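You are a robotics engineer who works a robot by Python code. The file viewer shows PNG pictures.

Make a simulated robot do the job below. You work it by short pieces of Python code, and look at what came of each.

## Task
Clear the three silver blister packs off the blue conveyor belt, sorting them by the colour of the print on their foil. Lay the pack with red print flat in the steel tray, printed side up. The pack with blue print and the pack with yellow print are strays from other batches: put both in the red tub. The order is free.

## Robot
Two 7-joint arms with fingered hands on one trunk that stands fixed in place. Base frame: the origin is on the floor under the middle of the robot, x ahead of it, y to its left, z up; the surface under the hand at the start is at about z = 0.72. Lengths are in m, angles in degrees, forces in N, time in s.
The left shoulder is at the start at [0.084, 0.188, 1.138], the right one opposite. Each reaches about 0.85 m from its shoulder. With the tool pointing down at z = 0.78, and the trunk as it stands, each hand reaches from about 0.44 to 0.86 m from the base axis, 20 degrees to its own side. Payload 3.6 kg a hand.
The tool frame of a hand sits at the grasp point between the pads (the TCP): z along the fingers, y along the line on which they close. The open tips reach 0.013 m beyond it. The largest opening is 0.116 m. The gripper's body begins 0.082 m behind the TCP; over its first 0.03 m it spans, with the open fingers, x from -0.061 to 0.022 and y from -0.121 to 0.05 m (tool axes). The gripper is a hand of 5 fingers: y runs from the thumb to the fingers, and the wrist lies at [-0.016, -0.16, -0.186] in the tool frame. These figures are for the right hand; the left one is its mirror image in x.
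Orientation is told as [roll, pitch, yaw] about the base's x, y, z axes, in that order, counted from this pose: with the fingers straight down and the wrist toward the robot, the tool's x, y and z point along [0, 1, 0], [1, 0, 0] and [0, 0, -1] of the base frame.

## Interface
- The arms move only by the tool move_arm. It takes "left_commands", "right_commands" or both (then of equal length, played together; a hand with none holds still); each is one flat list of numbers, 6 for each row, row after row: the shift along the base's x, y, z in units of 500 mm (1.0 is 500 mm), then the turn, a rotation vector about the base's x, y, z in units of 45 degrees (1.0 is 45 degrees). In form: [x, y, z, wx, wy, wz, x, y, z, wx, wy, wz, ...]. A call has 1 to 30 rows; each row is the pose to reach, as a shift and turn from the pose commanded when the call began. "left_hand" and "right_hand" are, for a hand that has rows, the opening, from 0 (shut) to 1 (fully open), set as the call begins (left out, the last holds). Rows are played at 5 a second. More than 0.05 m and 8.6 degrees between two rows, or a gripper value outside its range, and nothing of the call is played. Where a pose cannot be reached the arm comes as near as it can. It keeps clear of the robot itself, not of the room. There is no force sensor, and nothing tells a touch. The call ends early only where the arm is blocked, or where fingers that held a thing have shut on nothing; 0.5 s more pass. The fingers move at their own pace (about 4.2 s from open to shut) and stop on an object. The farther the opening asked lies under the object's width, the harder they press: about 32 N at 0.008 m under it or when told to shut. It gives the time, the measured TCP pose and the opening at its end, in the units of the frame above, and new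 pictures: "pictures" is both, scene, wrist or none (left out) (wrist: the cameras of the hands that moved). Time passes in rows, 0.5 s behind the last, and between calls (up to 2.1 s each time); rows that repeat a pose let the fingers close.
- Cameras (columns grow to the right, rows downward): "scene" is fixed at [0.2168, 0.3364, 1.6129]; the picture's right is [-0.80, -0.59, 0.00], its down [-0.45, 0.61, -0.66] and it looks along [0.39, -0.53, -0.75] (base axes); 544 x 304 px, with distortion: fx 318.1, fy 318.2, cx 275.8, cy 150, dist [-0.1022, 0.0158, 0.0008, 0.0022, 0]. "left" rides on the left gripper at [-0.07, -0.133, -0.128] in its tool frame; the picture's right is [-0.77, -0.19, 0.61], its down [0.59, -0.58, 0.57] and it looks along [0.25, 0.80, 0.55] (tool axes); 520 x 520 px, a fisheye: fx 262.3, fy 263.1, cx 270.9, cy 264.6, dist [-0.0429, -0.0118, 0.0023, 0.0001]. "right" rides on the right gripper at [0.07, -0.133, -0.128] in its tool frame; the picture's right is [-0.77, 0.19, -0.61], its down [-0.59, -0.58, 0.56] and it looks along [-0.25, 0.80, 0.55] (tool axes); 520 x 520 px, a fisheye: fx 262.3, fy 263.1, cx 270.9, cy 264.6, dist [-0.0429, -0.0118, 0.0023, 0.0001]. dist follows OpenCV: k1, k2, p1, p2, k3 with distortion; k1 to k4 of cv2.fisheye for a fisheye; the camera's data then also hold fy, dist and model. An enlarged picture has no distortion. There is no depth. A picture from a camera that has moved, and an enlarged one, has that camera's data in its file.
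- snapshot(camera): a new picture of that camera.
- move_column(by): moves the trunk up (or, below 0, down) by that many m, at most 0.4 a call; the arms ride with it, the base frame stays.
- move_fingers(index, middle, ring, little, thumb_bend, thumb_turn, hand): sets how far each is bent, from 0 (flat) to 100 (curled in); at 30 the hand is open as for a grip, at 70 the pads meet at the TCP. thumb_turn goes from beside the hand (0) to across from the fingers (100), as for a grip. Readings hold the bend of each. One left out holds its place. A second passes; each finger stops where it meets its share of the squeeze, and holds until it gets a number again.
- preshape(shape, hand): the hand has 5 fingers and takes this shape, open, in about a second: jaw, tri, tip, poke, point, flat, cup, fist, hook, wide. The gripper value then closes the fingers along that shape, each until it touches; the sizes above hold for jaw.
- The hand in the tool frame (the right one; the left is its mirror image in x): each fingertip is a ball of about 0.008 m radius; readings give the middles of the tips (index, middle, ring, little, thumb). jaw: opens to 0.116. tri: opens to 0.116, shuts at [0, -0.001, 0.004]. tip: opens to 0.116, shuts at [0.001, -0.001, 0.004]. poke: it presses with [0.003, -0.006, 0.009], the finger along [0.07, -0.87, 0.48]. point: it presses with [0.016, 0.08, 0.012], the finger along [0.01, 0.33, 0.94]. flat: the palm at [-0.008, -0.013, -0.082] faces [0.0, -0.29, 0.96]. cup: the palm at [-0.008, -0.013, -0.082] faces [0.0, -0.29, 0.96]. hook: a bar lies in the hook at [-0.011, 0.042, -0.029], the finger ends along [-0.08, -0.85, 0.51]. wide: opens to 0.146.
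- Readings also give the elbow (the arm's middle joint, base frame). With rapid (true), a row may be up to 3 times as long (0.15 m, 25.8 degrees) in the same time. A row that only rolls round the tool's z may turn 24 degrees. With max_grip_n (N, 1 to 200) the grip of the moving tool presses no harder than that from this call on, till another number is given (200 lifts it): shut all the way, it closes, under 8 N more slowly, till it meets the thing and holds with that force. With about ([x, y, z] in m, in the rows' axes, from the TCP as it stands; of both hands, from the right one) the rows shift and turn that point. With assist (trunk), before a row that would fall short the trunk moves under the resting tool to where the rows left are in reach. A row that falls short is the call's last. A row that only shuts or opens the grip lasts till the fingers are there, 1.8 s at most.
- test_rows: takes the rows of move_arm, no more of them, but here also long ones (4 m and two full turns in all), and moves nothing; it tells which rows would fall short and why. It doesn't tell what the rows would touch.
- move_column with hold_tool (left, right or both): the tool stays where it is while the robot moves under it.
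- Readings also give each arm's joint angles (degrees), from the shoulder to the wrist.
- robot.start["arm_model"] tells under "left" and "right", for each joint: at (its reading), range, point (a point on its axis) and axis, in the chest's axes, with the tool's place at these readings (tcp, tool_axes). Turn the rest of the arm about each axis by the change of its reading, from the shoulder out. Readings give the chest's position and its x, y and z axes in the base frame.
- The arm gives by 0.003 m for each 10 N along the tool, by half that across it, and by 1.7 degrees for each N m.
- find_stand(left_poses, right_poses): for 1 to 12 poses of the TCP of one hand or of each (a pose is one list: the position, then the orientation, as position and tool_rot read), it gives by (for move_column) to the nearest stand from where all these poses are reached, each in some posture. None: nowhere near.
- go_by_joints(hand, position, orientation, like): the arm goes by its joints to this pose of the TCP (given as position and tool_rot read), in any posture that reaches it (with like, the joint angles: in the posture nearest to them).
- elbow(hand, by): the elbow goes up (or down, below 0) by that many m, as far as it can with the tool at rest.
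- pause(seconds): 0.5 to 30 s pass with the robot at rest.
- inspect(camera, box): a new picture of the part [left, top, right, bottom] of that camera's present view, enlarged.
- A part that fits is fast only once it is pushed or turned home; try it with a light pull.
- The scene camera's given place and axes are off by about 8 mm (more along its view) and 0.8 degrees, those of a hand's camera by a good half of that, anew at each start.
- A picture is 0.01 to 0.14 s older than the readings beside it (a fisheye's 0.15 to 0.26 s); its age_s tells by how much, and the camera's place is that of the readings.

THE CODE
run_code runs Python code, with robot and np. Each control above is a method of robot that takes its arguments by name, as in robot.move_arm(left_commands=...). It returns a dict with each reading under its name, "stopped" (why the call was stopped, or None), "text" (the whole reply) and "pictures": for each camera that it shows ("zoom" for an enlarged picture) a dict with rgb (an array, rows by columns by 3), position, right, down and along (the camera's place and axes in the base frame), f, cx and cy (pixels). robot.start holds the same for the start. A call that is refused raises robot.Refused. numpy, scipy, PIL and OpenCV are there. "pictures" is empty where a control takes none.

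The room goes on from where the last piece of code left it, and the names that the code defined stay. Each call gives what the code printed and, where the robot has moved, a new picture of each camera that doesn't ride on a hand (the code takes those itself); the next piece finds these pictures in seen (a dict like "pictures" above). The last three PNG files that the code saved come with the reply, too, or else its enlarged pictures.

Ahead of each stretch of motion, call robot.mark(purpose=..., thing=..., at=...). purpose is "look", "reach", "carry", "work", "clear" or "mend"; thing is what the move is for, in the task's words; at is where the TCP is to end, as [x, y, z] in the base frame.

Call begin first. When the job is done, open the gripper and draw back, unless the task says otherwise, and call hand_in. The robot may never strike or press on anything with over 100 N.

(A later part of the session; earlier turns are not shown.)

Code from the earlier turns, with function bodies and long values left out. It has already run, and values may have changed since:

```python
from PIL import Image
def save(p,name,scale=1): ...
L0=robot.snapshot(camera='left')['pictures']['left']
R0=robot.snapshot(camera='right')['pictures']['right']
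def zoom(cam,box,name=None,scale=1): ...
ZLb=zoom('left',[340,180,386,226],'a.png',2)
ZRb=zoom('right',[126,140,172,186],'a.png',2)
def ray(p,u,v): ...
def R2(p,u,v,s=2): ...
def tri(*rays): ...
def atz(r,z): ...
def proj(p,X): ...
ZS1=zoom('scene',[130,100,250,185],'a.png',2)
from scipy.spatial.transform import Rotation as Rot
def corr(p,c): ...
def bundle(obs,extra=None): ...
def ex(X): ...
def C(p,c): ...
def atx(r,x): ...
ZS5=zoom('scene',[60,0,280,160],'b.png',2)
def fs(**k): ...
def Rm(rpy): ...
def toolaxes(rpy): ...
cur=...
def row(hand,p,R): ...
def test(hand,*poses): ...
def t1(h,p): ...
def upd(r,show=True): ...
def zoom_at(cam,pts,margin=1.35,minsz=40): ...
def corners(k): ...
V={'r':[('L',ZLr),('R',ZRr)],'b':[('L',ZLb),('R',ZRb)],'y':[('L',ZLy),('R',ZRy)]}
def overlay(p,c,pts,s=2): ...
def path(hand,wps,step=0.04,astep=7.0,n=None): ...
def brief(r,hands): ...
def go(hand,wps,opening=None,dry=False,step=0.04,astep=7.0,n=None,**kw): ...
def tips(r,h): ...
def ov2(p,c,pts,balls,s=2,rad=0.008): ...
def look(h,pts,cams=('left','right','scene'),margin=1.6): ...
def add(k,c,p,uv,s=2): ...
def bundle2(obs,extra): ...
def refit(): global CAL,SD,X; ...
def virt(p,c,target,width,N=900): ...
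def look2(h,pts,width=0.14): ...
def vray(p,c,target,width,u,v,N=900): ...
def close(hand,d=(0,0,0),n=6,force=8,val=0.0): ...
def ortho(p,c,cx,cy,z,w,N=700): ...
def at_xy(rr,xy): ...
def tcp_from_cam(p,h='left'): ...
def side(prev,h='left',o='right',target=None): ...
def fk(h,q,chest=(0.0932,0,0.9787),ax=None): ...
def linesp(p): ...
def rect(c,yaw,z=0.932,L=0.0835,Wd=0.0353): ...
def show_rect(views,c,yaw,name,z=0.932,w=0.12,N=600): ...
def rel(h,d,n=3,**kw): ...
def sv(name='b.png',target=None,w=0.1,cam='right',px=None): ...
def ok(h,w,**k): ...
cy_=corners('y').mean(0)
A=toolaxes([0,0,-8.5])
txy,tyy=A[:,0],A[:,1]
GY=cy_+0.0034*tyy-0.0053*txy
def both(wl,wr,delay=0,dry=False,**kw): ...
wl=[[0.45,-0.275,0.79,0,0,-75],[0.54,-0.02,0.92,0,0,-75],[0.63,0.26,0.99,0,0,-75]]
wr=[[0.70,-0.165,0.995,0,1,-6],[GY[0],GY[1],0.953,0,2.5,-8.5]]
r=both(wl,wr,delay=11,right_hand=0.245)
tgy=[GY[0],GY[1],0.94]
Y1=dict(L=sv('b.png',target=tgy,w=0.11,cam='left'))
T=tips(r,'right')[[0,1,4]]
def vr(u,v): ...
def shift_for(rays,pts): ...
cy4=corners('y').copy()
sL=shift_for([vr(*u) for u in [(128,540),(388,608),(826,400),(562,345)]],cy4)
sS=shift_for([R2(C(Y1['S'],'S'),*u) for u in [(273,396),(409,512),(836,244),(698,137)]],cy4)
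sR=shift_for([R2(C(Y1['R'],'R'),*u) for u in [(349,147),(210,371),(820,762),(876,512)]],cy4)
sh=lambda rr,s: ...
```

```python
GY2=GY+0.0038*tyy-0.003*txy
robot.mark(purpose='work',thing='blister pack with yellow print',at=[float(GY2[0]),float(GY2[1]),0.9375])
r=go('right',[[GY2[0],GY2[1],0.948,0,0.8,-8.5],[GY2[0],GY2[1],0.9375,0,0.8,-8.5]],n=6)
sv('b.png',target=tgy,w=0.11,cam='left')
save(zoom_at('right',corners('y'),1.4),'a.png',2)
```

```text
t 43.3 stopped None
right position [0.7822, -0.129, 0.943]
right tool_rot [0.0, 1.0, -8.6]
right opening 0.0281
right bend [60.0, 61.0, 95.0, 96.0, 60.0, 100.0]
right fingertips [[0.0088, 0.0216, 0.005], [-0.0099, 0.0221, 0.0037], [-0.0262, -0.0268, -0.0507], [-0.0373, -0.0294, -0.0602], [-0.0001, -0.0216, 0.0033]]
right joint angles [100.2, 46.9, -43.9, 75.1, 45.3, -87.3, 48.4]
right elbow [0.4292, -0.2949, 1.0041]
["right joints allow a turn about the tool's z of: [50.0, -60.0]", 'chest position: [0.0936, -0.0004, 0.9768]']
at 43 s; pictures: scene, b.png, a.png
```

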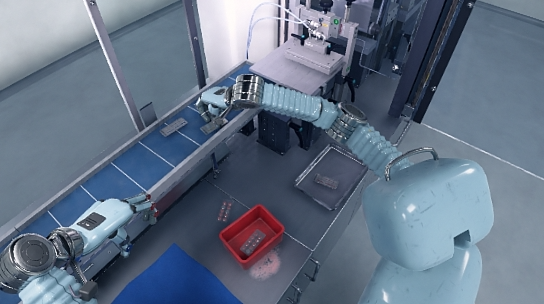

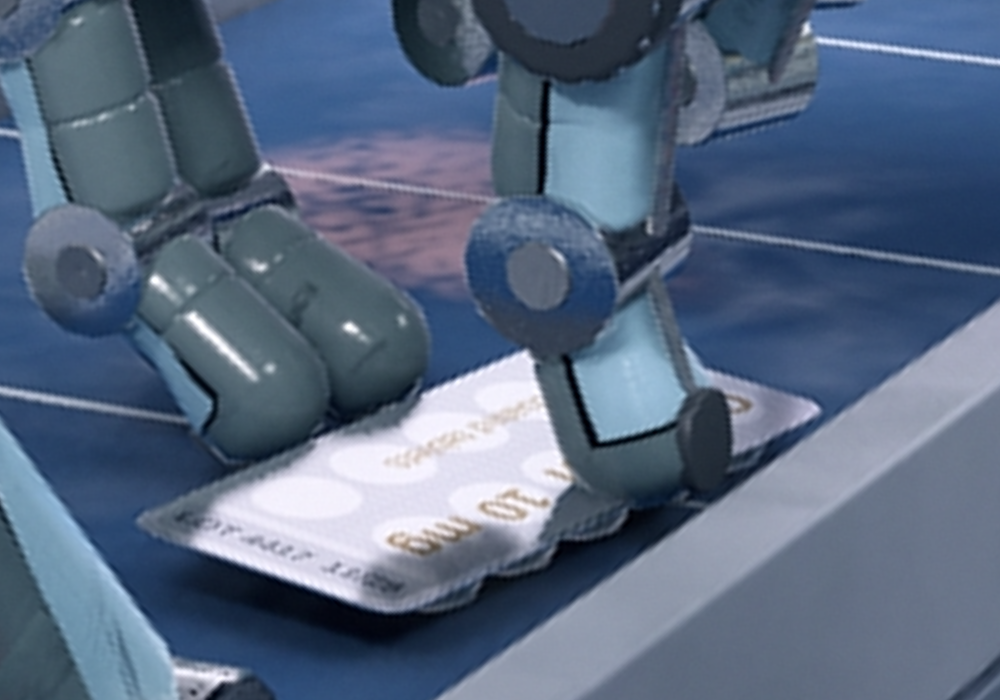

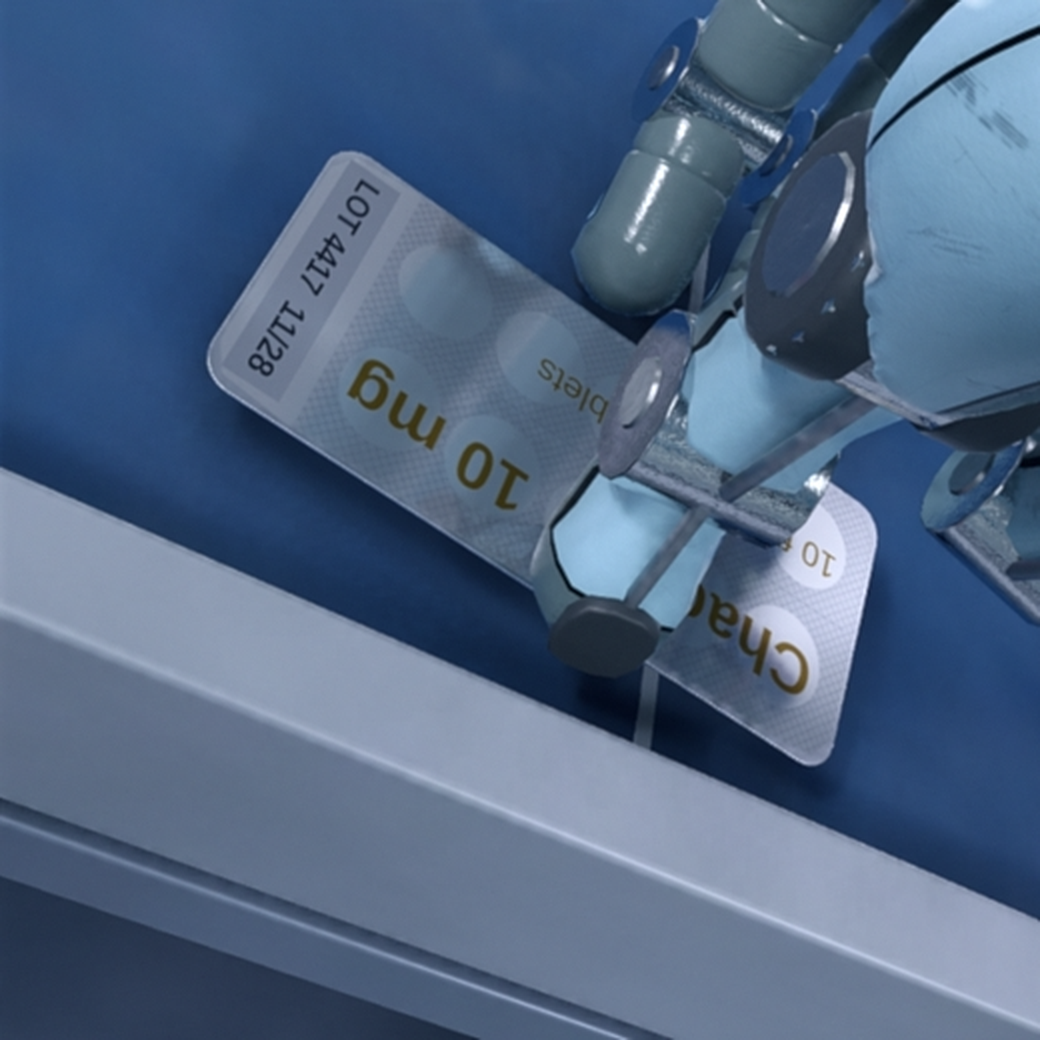

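```python
GY3=GY2+0.003*tyy
robot.mark(purpose='mend',thing='blister pack with yellow print',at=[float(GY3[0]),float(GY3[1]),0.940])
r=go('right',[[GY2[0],GY2[1],0.9465,0,1.2,-8.5]],n=2)
def rows_go(h,poses,**kw):
    rows=sum([row(h,p[:3],Rm(p[3:])) for p in poses],[])
    r=robot.move_arm(**{h+'_commands':[float(x) for x in rows]},**kw); cur[h]=(np.array(poses[-1][:3]),Rm(poses[-1][3:])); brief(r,[h]); return r
r=rows_go('right',[[GY3[0],GY3[1],z,0,1.2,-8.5] for z in (0.9468,0.946,0.944,0.942,0.9402)],right_hand=0.30)
sv('b.png',target=tgy,w=0.11,cam='left')
save(zoom_at('right',corners('y'),1.4),'a.png',2)
```

```text
t 44.3 stopped None
right position [0.7829, -0.129, 0.9462]
right tool_rot [0.0, 1.3, -8.6]
right opening 0.0281
right bend [60.0, 61.0, 95.0, 96.0, 60.0, 100.0]
right fingertips [[0.0088, 0.0216, 0.005], [-0.0099, 0.0221, 0.0037], [-0.0262, -0.0268, -0.0507], [-0.0373, -0.0294, -0.0602], [-0.0001, -0.0231, 0.0038]]
right joint angles [101.0, 46.7, -43.7, 74.3, 45.7, -87.8, 47.8]
right elbow [0.4326, -0.2969, 1.008]
["right joints allow a turn about the tool's z of: [50.0, -60.0]", 'chest position: [0.0942, 0.0007, 0.9782]']
t 45.6 stopped None
right position [0.7843, -0.1299, 0.9419]
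right tool_rot [0.0, 1.3, -8.6]
right opening 0.0333
right bend [58.0, 58.0, 95.0, 96.0, 59.0, 100.0]
right fingertips [[0.0093, 0.0244, 0.0054], [-0.01, 0.0258, 0.0038], [-0.0262, -0.0268, -0.0507], [-0.0373, -0.0294, -0.0602], [-0.0002, -0.025, 0.0045]]
right joint angles [100.6, 46.5, -43.8, 73.8, 45.3, -87.1, 47.7]
right elbow [0.4304, -0.2939, 1.0058]
["right joints allow a turn about the tool's z of: [50.0, -60.0]", 'chest position: [0.0938, 0.0008, 0.9784]']
at 46 s; pictures: scene, b.png, a.png
```

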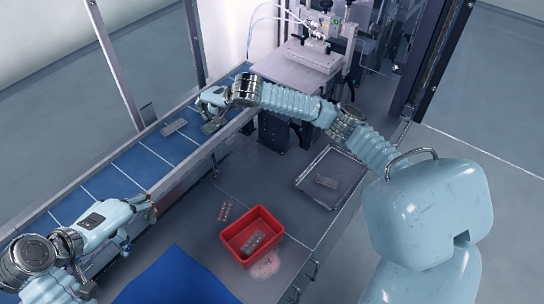

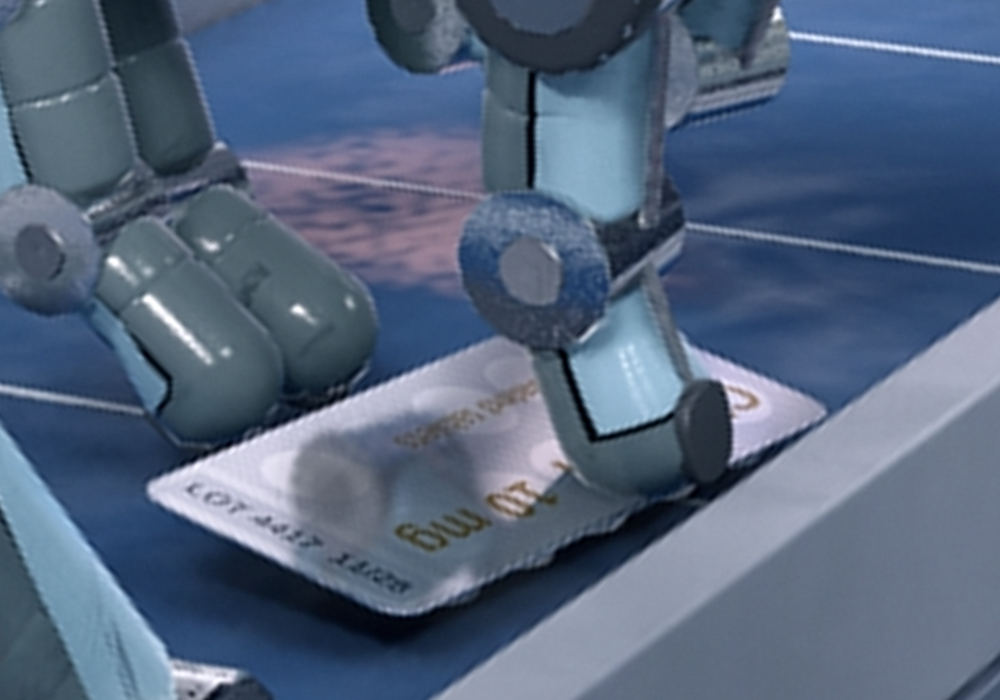

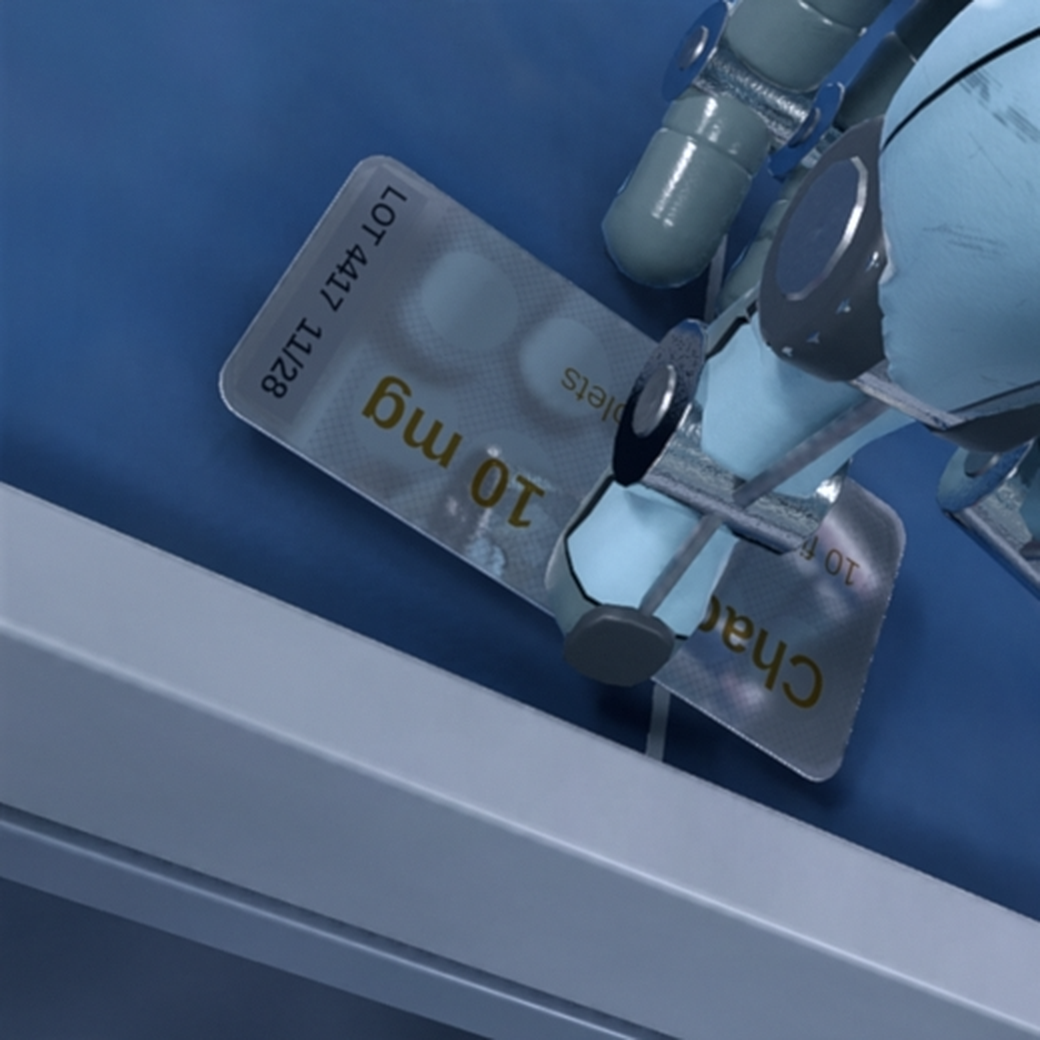

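```python
pl=sv('b.png',target=tgy,w=0.11,cam='left')
pr_=zoom_at('right',corners('y'),1.4);save(pr_,'a.png',2);print(tcp_from_cam(pr_,'right'))
ps=zoom_at('scene',corners('y'),1.7,30);save(ps,'c.png',2)
```

```text
(array([ 0.7843, -0.1301,  0.9428]), array([ 0.0168,  1.3759, -8.6112]), array([ 0.0706, -0.132 , -0.1293]))
at 46 s; pictures: b.png, a.png, c.png
```

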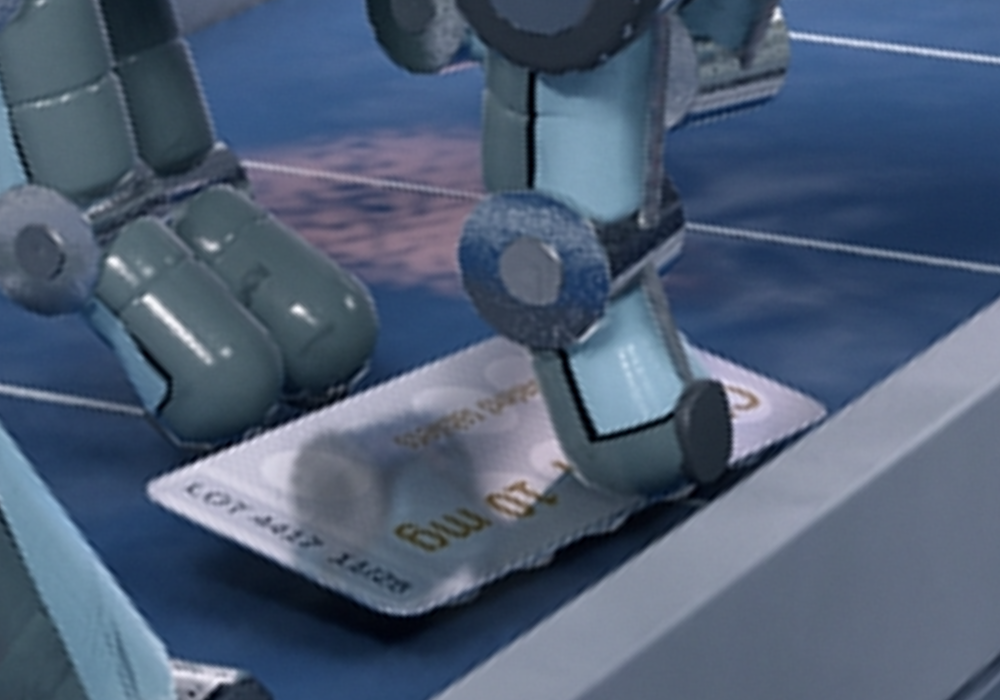

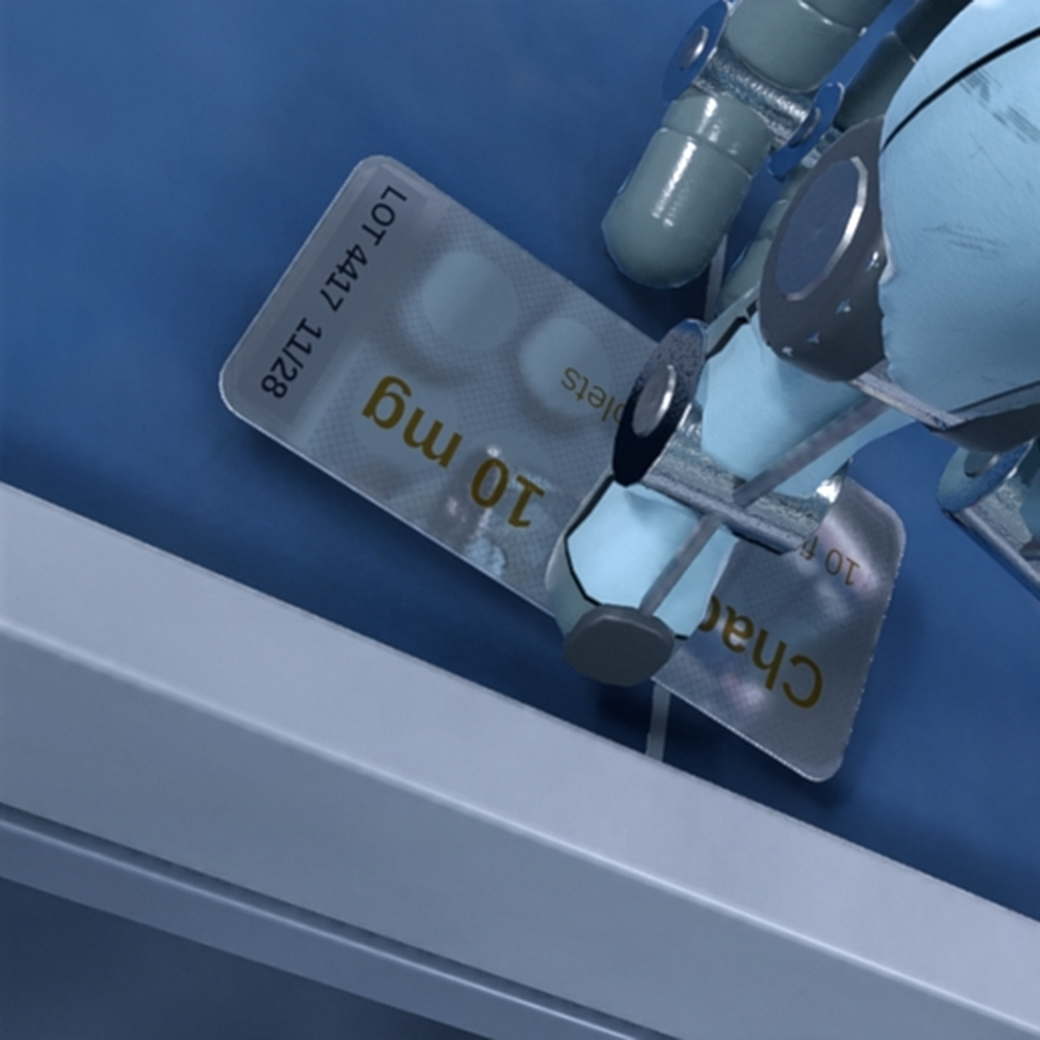

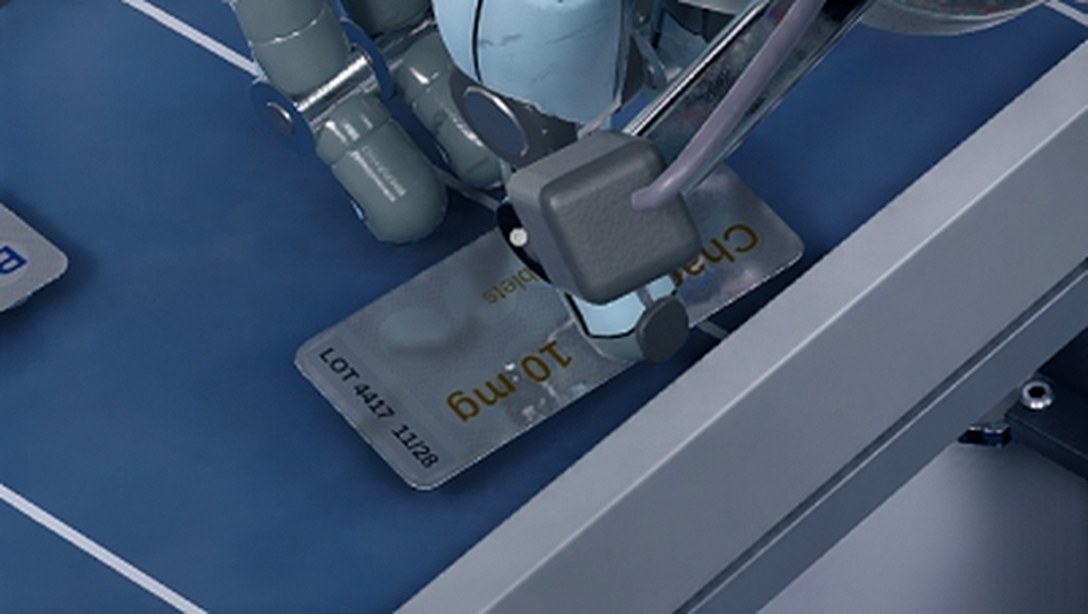

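```python
GY4=GY3-0.0042*tyy
robot.mark(purpose='mend',thing='blister pack with yellow print',at=[float(GY4[0]),float(GY4[1]),0.9395])
m=GY3-0.0008*tyy
r=rows_go('right',[[m[0],m[1],0.946,0,1.2,-8.5]]+[[GY4[0],GY4[1],z,0,1.2,-8.5] for z in (0.946,0.9435,0.941,0.9395)])
pl=sv('b.png',target=tgy,w=0.11,cam='left')
pr_=zoom_at('right',corners('y'),1.4);save(pr_,'a.png',2);print(tcp_from_cam(pr_,'right'))
```

```text
t 47.6 stopped None
right position [0.7816, -0.1282, 0.9406]
right tool_rot [0.0, 1.3, -8.6]
right opening 0.0351
right bend [58.0, 58.0, 95.0, 96.0, 58.0, 100.0]
right fingertips [[0.0093, 0.0244, 0.0054], [-0.01, 0.0258, 0.0038], [-0.0262, -0.0268, -0.0507], [-0.0373, -0.0294, -0.0602], [-0.0004, -0.0263, 0.0045]]
right joint angles [100.0, 46.8, -43.6, 75.5, 45.1, -87.7, 48.5]
right elbow [0.4309, -0.2939, 1.0035]
["right joints allow a turn about the tool's z of: [50.0, -60.0]", 'chest position: [0.0941, 0.0006, 0.9782]']
(array([ 0.7809, -0.1298,  0.9397]), array([-0.0646,  1.1748, -8.6668]), array([ 0.0706, -0.132 , -0.1293]))
at 48 s; pictures: scene, b.png, a.png
```

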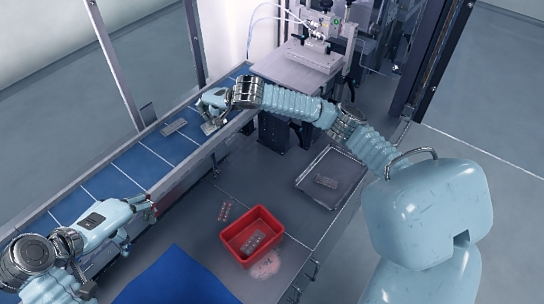

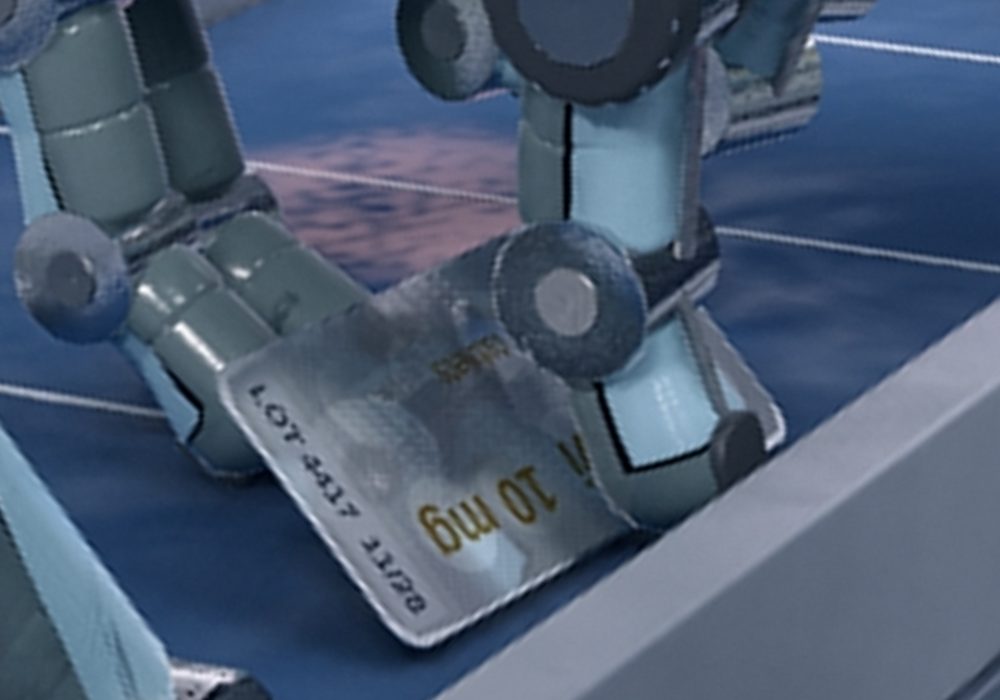

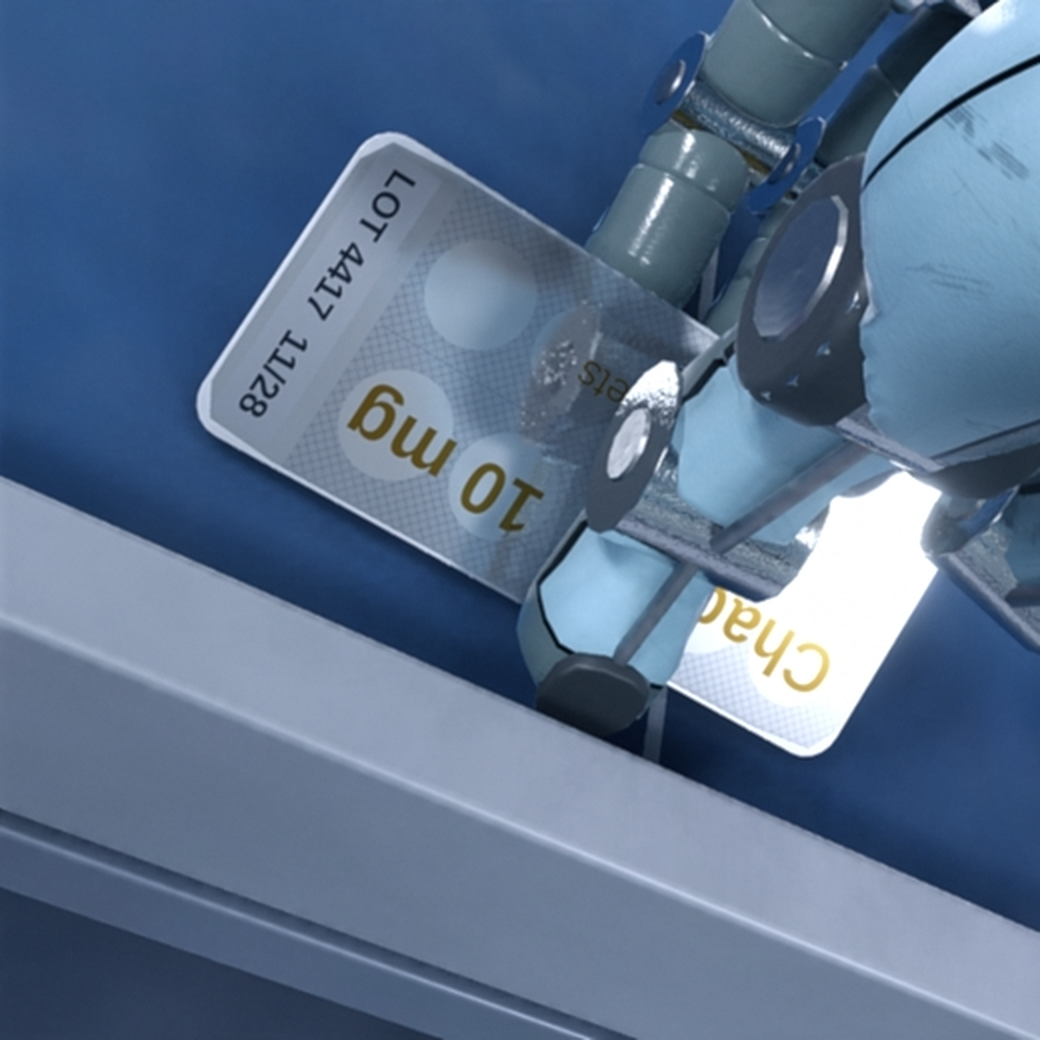

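```python
robot.mark(purpose='reach',thing='blister pack with yellow print',at=[float(GY4[0]),float(GY4[1]),0.939])
r=close('right',(0,0,-0.0005),n=10,force=4)
pl=sv('b.png',target=tgy,w=0.11,cam='left')
pr_=zoom_at('right',corners('y'),1.4);save(pr_,'a.png',2)
```

```text
t 51.2 stopped None
right position [0.7816, -0.1279, 0.9404]
right tool_rot [-0.1, 1.3, -8.6]
right opening 0.0044
right bend [70.0, 70.0, 100.0, 100.0, 66.0, 100.0]
right fingertips [[0.0101, 0.0062, 0.0041], [-0.0089, 0.0076, 0.0037], [-0.0256, -0.0269, -0.06], [-0.0378, -0.028, -0.0681], [-0.0002, -0.0139, 0.0034]]
right joint angles [99.9, 46.8, -43.6, 75.5, 45.2, -87.7, 48.5]
right elbow [0.4309, -0.2939, 1.0035]
["right joints allow a turn about the tool's z of: [50.0, -60.0]", 'chest position: [0.0941, 0.0007, 0.9782]']
at 51 s; pictures: scene, b.png, a.png
```

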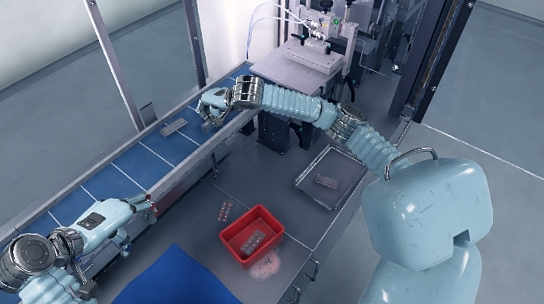

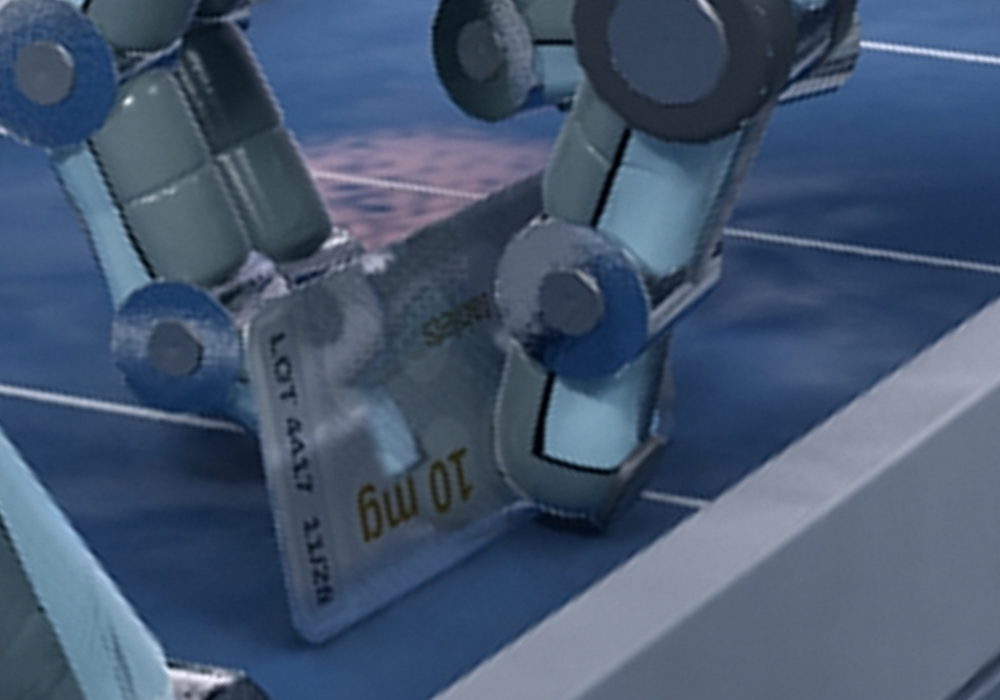

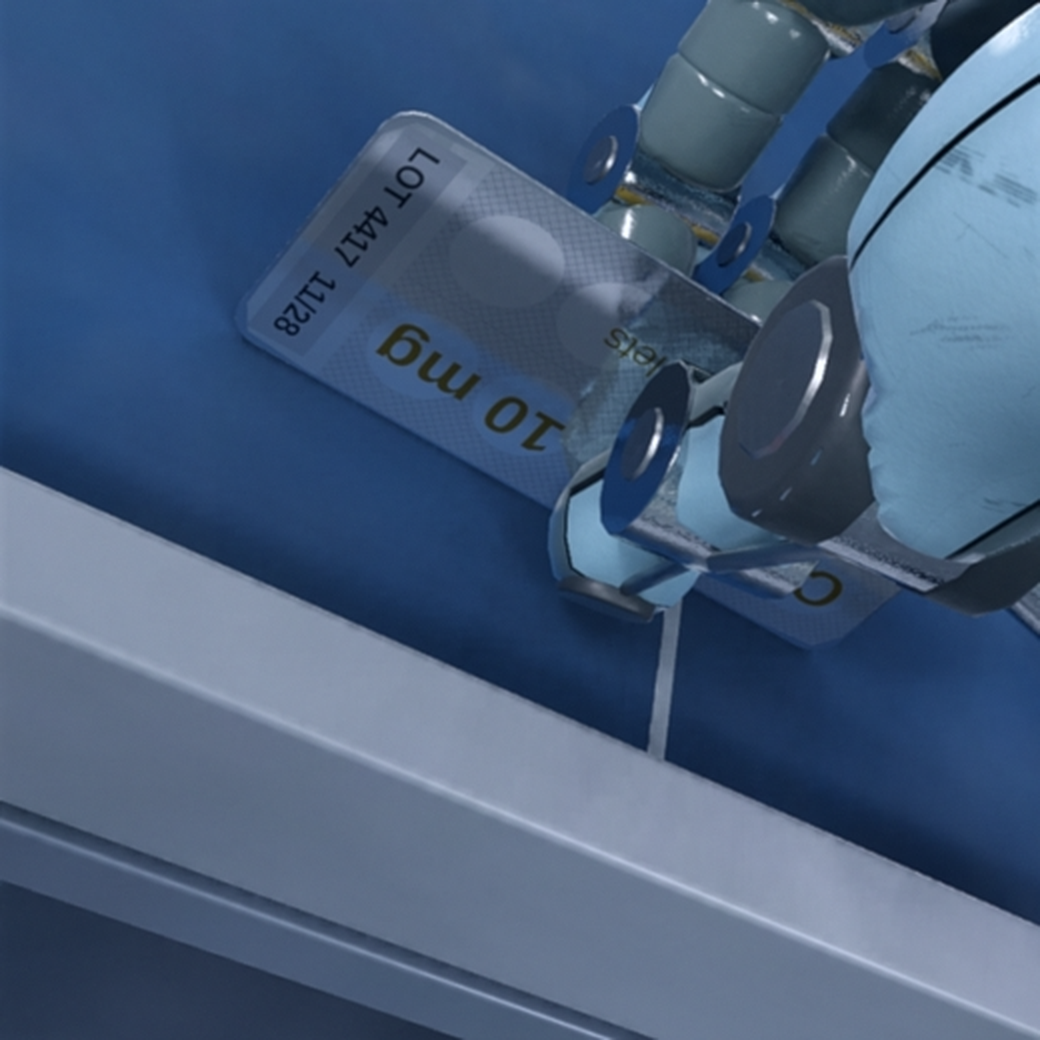

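```python
def chain(*js):
    o=[]
    for a,b in zip(js[:-1],js[1:]): o+=[np.array(a)*(1-t)+np.array(b)*t for t in np.linspace(0,1,5)]
    return o
HS=np.array(chain((.009,.014,.005,.008),(.010,.031,-.005,.010),(.011,.043,-.037,.011),(.011,.012,-.07,.012))
 +chain((-.010,.014,.004,.008),(-.010,.035,-.005,.010),(-.010,.053,-.037,.011),(-.010,.016,-.072,.012))
 +chain((0,-.018,.003,.010),(0,-.0253,-.014,.012),(0,-.0415,-.046,.015),(0,-.055,-.08,.02))
 +chain((-.026,-.027,-.055,.008),(-.027,-.018,-.035,.010),(-.029,.018,-.030,.011),(-.03,.012,-.07,.012))
 +chain((-.037,-.029,-.064,.008),(-.04,-.015,-.045,.010),(-.046,.014,-.042,.011),(-.05,.008,-.072,.012)))
PK=np.array([(x,y,z,.001) for x in(-.038,.047) for y,z in((-.008,.013),(-.003,-.022),(.004,-.018),(0,.01))])
TC=np.array([0.5107,0.033,0]);TA=Rot.from_euler('z',-11.3,degrees=True).as_matrix()
def clear(pose,S):
    Q=(np.array(pose[:3])+S[:,:3]@toolaxes(pose[3:]).T-TC)@TA
    dz=Q[:,2]-0.787; tap=np.clip(-dz,0,1)*0.09
    dh=np.minimum(0.051-tap-abs(Q[:,0]),0.0695-tap-abs(Q[:,1]))
    d=np.where(dz<0,dh,np.hypot(np.clip(dh,0,1),dz))
    return np.minimum(d,Q[:,2]-0.727)-S[:,3]
from scipy.optimize import minimize
S_=np.vstack([HS,PK])
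for yaw in (-11,10,30,45,60,79):
  for lim in (0.01,20):
    best=None
    for s0 in range(4):
        f=lambda v:[0.5107+v[0]/1e3,0.033+v[1]/1e3,0.77+v[2]/1e3,v[3],v[4],yaw]
        o=minimize(lambda v:v[2]+0.003*(v[3]**2+v[4]**2),np.r_[np.random.randn(2)*5,30,0,0],bounds=[(-40,40),(-50,50),(-40,60),(-lim,lim),(-lim,lim)],constraints={'type':'ineq','fun':lambda v:(clear(f(v),S_)-0.005)*1e3},method='SLSQP')
        if clear(f(o.x),S_).min()>0.0045 and (best is None or o.fun<best.fun): best=o
    print(yaw,lim,np.round(f(best.x),4) if best is not None else None)
```

```text
-11 0.01 [  0.5037   0.0304   0.774   -0.01    -0.01   -11.    ]
-11 20 [  0.5074   0.0369   0.7727  -6.3198  -2.7528 -11.    ]
10 0.01 [ 0.5033  0.035   0.7726 -0.01   -0.01   10.    ]
10 20 [ 0.5051  0.0335  0.7718 -4.7304 -1.8912 10.    ]
30 0.01 [ 0.5063  0.0366  0.7669 -0.01   -0.01   30.    ]
30 20 [  0.508    0.0453   0.7606 -10.5799   2.6311  30.    ]
45 0.01 [ 0.5128  0.0347  0.765  -0.01   -0.01   45.    ]
45 20 [ 0.5108  0.0294  0.7509 -4.7496 -9.3002 45.    ]
60 0.01 [ 0.5164  0.0356  0.7667 -0.01   -0.01   60.    ]
60 20 [ 0.5144  0.0279  0.7541 -7.9048 -1.3459 60.    ]
79 0.01 [ 0.5132  0.0226  0.7722  0.01    0.01   79.    ]
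79 20 [ 0.515   0.0279  0.7691  5.0984  6.7544 79.    ]
at 51 s; pictures: none, as the robot has not moved
```

```python
f=lambda v:[0.5107+v[0]/1e3,0.033+v[1]/1e3,0.757,v[2],v[3],45]
o=minimize(lambda v:-v[4],[0,-3,-5,-8,4],bounds=[(-30,30),(-30,30),(-10,10),(-10,10),(0,20)],constraints={'type':'ineq','fun':lambda v:clear(f(v),S_)*1e3-v[4]},method='SLSQP')
TUB=[float(x) for x in f(o.x)];print(TUB,o.x[4])
for z in (0.81,0.79,0.77): print(clear(TUB[:2]+[z]+TUB[3:],S_).min())
p=cur['right'][0]
wp=[[p[0]-0.002,p[1]+0.001,0.972,0,1,-7],[0.68,-0.07,0.98,-1,-2,12],[0.54,0.015,0.89,TUB[3],TUB[4],40],TUB[:2]+[0.805]+TUB[3:]]
if ok('right',wp+[TUB]):
    robot.mark(purpose='carry',thing='blister pack with yellow print',at=TUB[:3])
    r=go('right',wp)
    def tubview():
        rim=np.array([TC+TA@[a*0.051,b*0.0695,0]+[0,0,0.787] for a in(-1,1) for b in(-1,1)])
        p=robot.snapshot(camera='right')['pictures']['right'];Image.fromarray(overlay(p,'R',rim)).save('a.png')
        p=zoom('scene',[200,185,320,280]);Image.fromarray(overlay(p,'S',np.vstack([rim,tips(r,'right')[[0,1,4]]]))).save('b.png')
    tubview()
```

```text
[0.5142667008628058, 0.029287308748812645, 0.757, -8.046348514420723, -9.817128400333209, 45.0] 8.46998542038647
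0.014684092916340818
0.012737501817307616
0.009639985418076383
15 every row is in reach
right fingertips at the last pose, as now bent (base frame): [[0.513, 0.04, 0.753], [0.527, 0.028, 0.757], [0.501, -0.01, 0.816], [0.506, -0.019, 0.825], [0.506, 0.019, 0.752]]
t 54.3 stopped None
right position [0.5143, 0.0276, 0.8059]
right tool_rot [-8.0, -9.5, 45.1]
right opening 0.0017
right bend [70.0, 70.0, 100.0, 100.0, 68.0, 100.0]
right fingertips [[0.0091, 0.0055, 0.0043], [-0.0089, 0.0076, 0.0037], [-0.0253, -0.0263, -0.0616], [-0.0378, -0.028, -0.0681], [-0.0002, -0.0126, 0.0046]]
right joint angles [68.1, 53.6, -44.5, 141.0, 34.8, -73.7, 45.1]
right elbow [0.3645, -0.3734, 0.8758]
["right joints allow a turn about the tool's z of: [30.0, -210.0]", 'chest position: [0.094, 0.0006, 0.9782]']
at 54 s; pictures: scene, a.png, b.png
```

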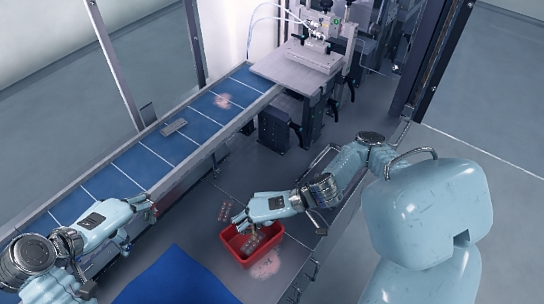

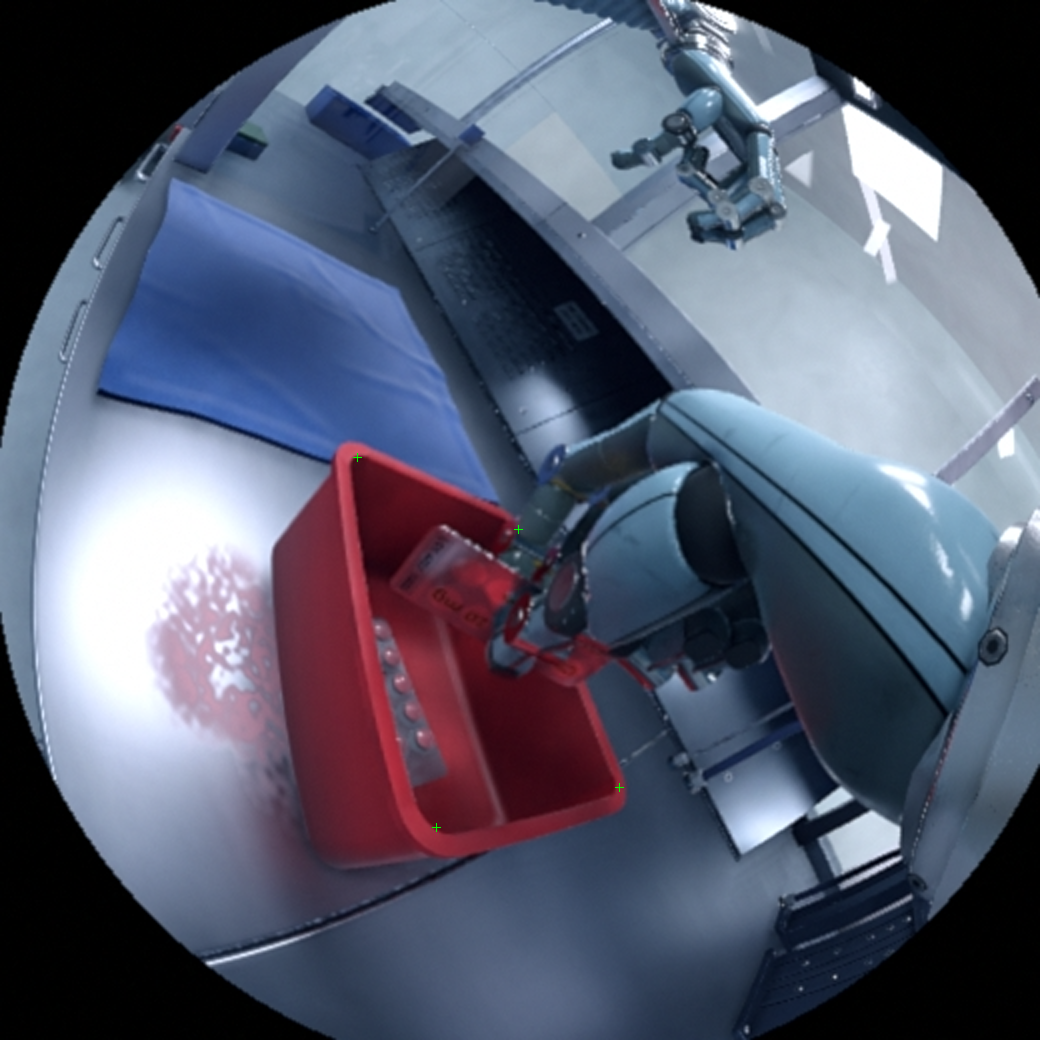

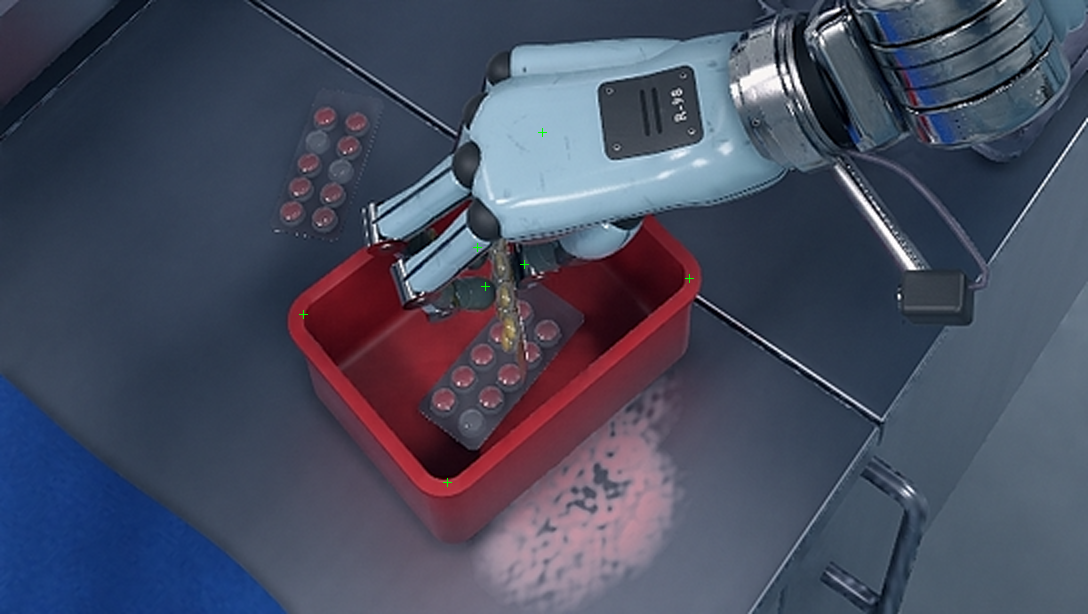

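```python
r=go('right',[TUB],n=4)
robot.mark(purpose='clear',thing='blister pack with yellow print',at=TUB[:3])
r=close('right',n=2,force=4,val=0.18)
tubview()
```

```text
t 55.4 stopped None
right position [0.5142, 0.0286, 0.7583]
right tool_rot [-8.0, -9.4, 44.9]
right opening 0.0017
right bend [70.0, 70.0, 100.0, 100.0, 68.0, 100.0]
right fingertips [[0.0091, 0.0055, 0.0043], [-0.0089, 0.0076, 0.0037], [-0.0253, -0.0263, -0.0616], [-0.0378, -0.028, -0.0681], [-0.0002, -0.0126, 0.0046]]
right joint angles [61.1, 52.3, -48.4, 139.3, 25.9, -69.0, 43.7]
right elbow [0.3467, -0.376, 0.8411]
["right joints allow a turn about the tool's z of: [40.0, -220.0]", 'chest position: [0.0941, 0.0006, 0.9782]']
t 56.9 stopped None
right position [0.5142, 0.0287, 0.7586]
right tool_rot [-8.0, -9.4, 44.9]
right opening 0.0147
right bend [63.0, 63.0, 96.0, 96.0, 67.0, 100.0]
right fingertips [[0.0095, 0.0181, 0.0053], [-0.0083, 0.0187, 0.0047], [-0.0264, -0.0262, -0.0533], [-0.0373, -0.0289, -0.0606], [-0.0009, -0.019, 0.0052]]
right joint angles [61.1, 52.3, -48.4, 139.3, 26.0, -69.1, 43.8]
right elbow [0.349, -0.3781, 0.8433]
["right joints allow a turn about the tool's z of: [40.0, -220.0]", 'chest position: [0.0941, 0.0007, 0.9782]']
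at 58 s; pictures: scene, a.png, b.png
```

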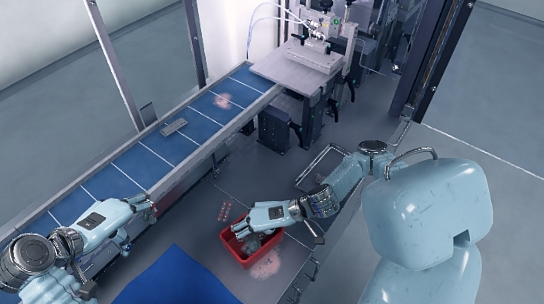

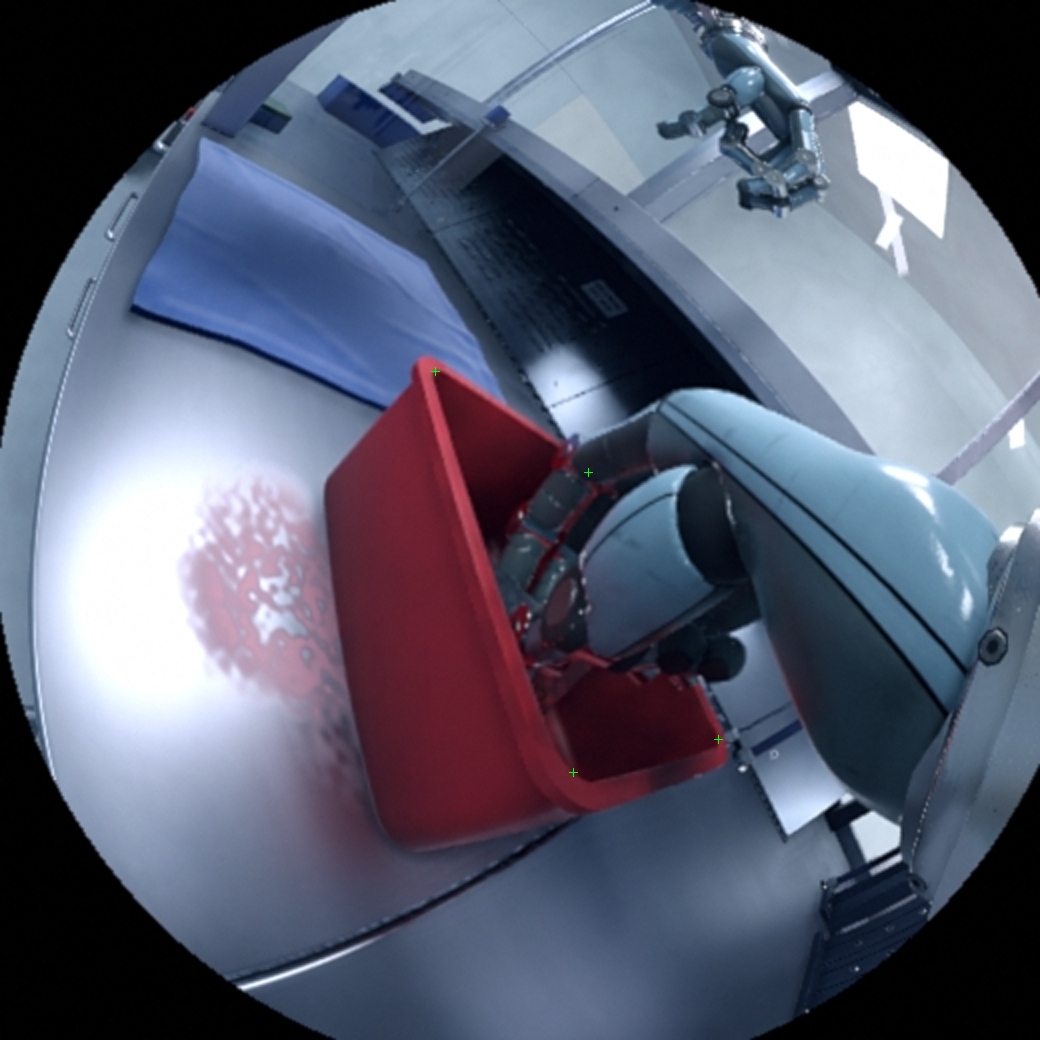

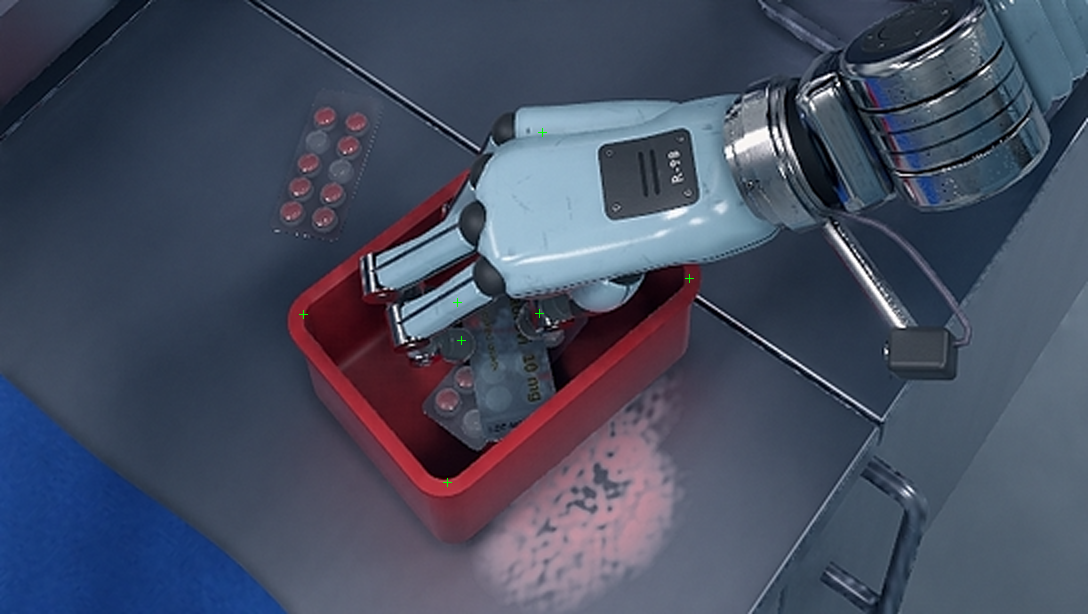

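```python
print('plate',tri(R2(C(ZLb,'L'),44,62),R2(C(ZRb,'R'),990,103),R2(C(ZS1,'S'),273,18)))
print('post bolt',tri(R2(C(L0,'L'),463,157),R2(C(R0,'R'),484,66)))
print('post2 bolt',tri(R2(C(L0,'L'),764,184),R2(C(R0,'R'),549,324),R2(C(ZS5,'S'),659,171)))
cb=corners('b').mean(0); A=toolaxes([0,0,-7.1]); txb,tyb=A[:,0],A[:,1]
RK=cb-0.0053*txb+(0.0176+0.0078+0.003-0.066)*tyb; print(cb,RK)
wp=[TUB[:2]+[0.81]+TUB[3:],[0.56,0.015,0.915,-5,-6,32],[0.66,-0.01,0.98,-1,-2,10],[RK[0]-0.03,RK[1]+0.004,0.975,0,0,-6],[RK[0]-0.002,RK[1],0.956,0,0,-7.1]]
ok('right',wp+[[RK[0],RK[1],0.94,0,0.5,-7.1]])
rows,_=path('right',wp);print(rows[:,:3]*0.5+cur['right'][0])
```

```text
plate (array([ 0.9475, -0.0385,  0.9924]), [np.float64(0.0010780807451196124), np.float64(0.0011396832341282576), np.float64(7.028203444223249e-05)])
post bolt (array([0.9941, 0.    , 1.3046]), [np.float64(0.0011581008647213956), np.float64(0.0011581008647216908)])
post2 bolt (array([ 0.9947, -0.2845,  1.0759]), [np.float64(0.001851129747897039), np.float64(0.0008922349163555442), np.float64(0.0015935137791536183)])
[ 0.8706 -0.0398  0.9322] [ 0.8326 -0.0404  0.9322]
15 every row is in reach
right fingertips at the last pose, as now bent (base frame): [[0.852, -0.033, 0.936], [0.85, -0.052, 0.936], [0.805, -0.062, 0.993], [0.8, -0.074, 1.001], [0.814, -0.038, 0.936]]
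[[ 0.5143  0.0293  0.7789]
 [ 0.5143  0.0293  0.8045]
 [ 0.5173  0.0283  0.8335]
 [ 0.529   0.0245  0.8657]
 [ 0.5471  0.0189  0.8973]
 [ 0.5672  0.013   0.9236]
 [ 0.5935  0.0059  0.9494]
 [ 0.6252 -0.002   0.9707]
 [ 0.6583 -0.0096  0.98  ]
 [ 0.6924 -0.0167  0.9798]
 [ 0.7281 -0.0236  0.979 ]
 [ 0.7617 -0.0297  0.9777]
 [ 0.7906 -0.0345  0.976 ]
 [ 0.8133 -0.0381  0.9707]
 [ 0.8306 -0.0404  0.956 ]]
at 58 s; pictures: scene
```

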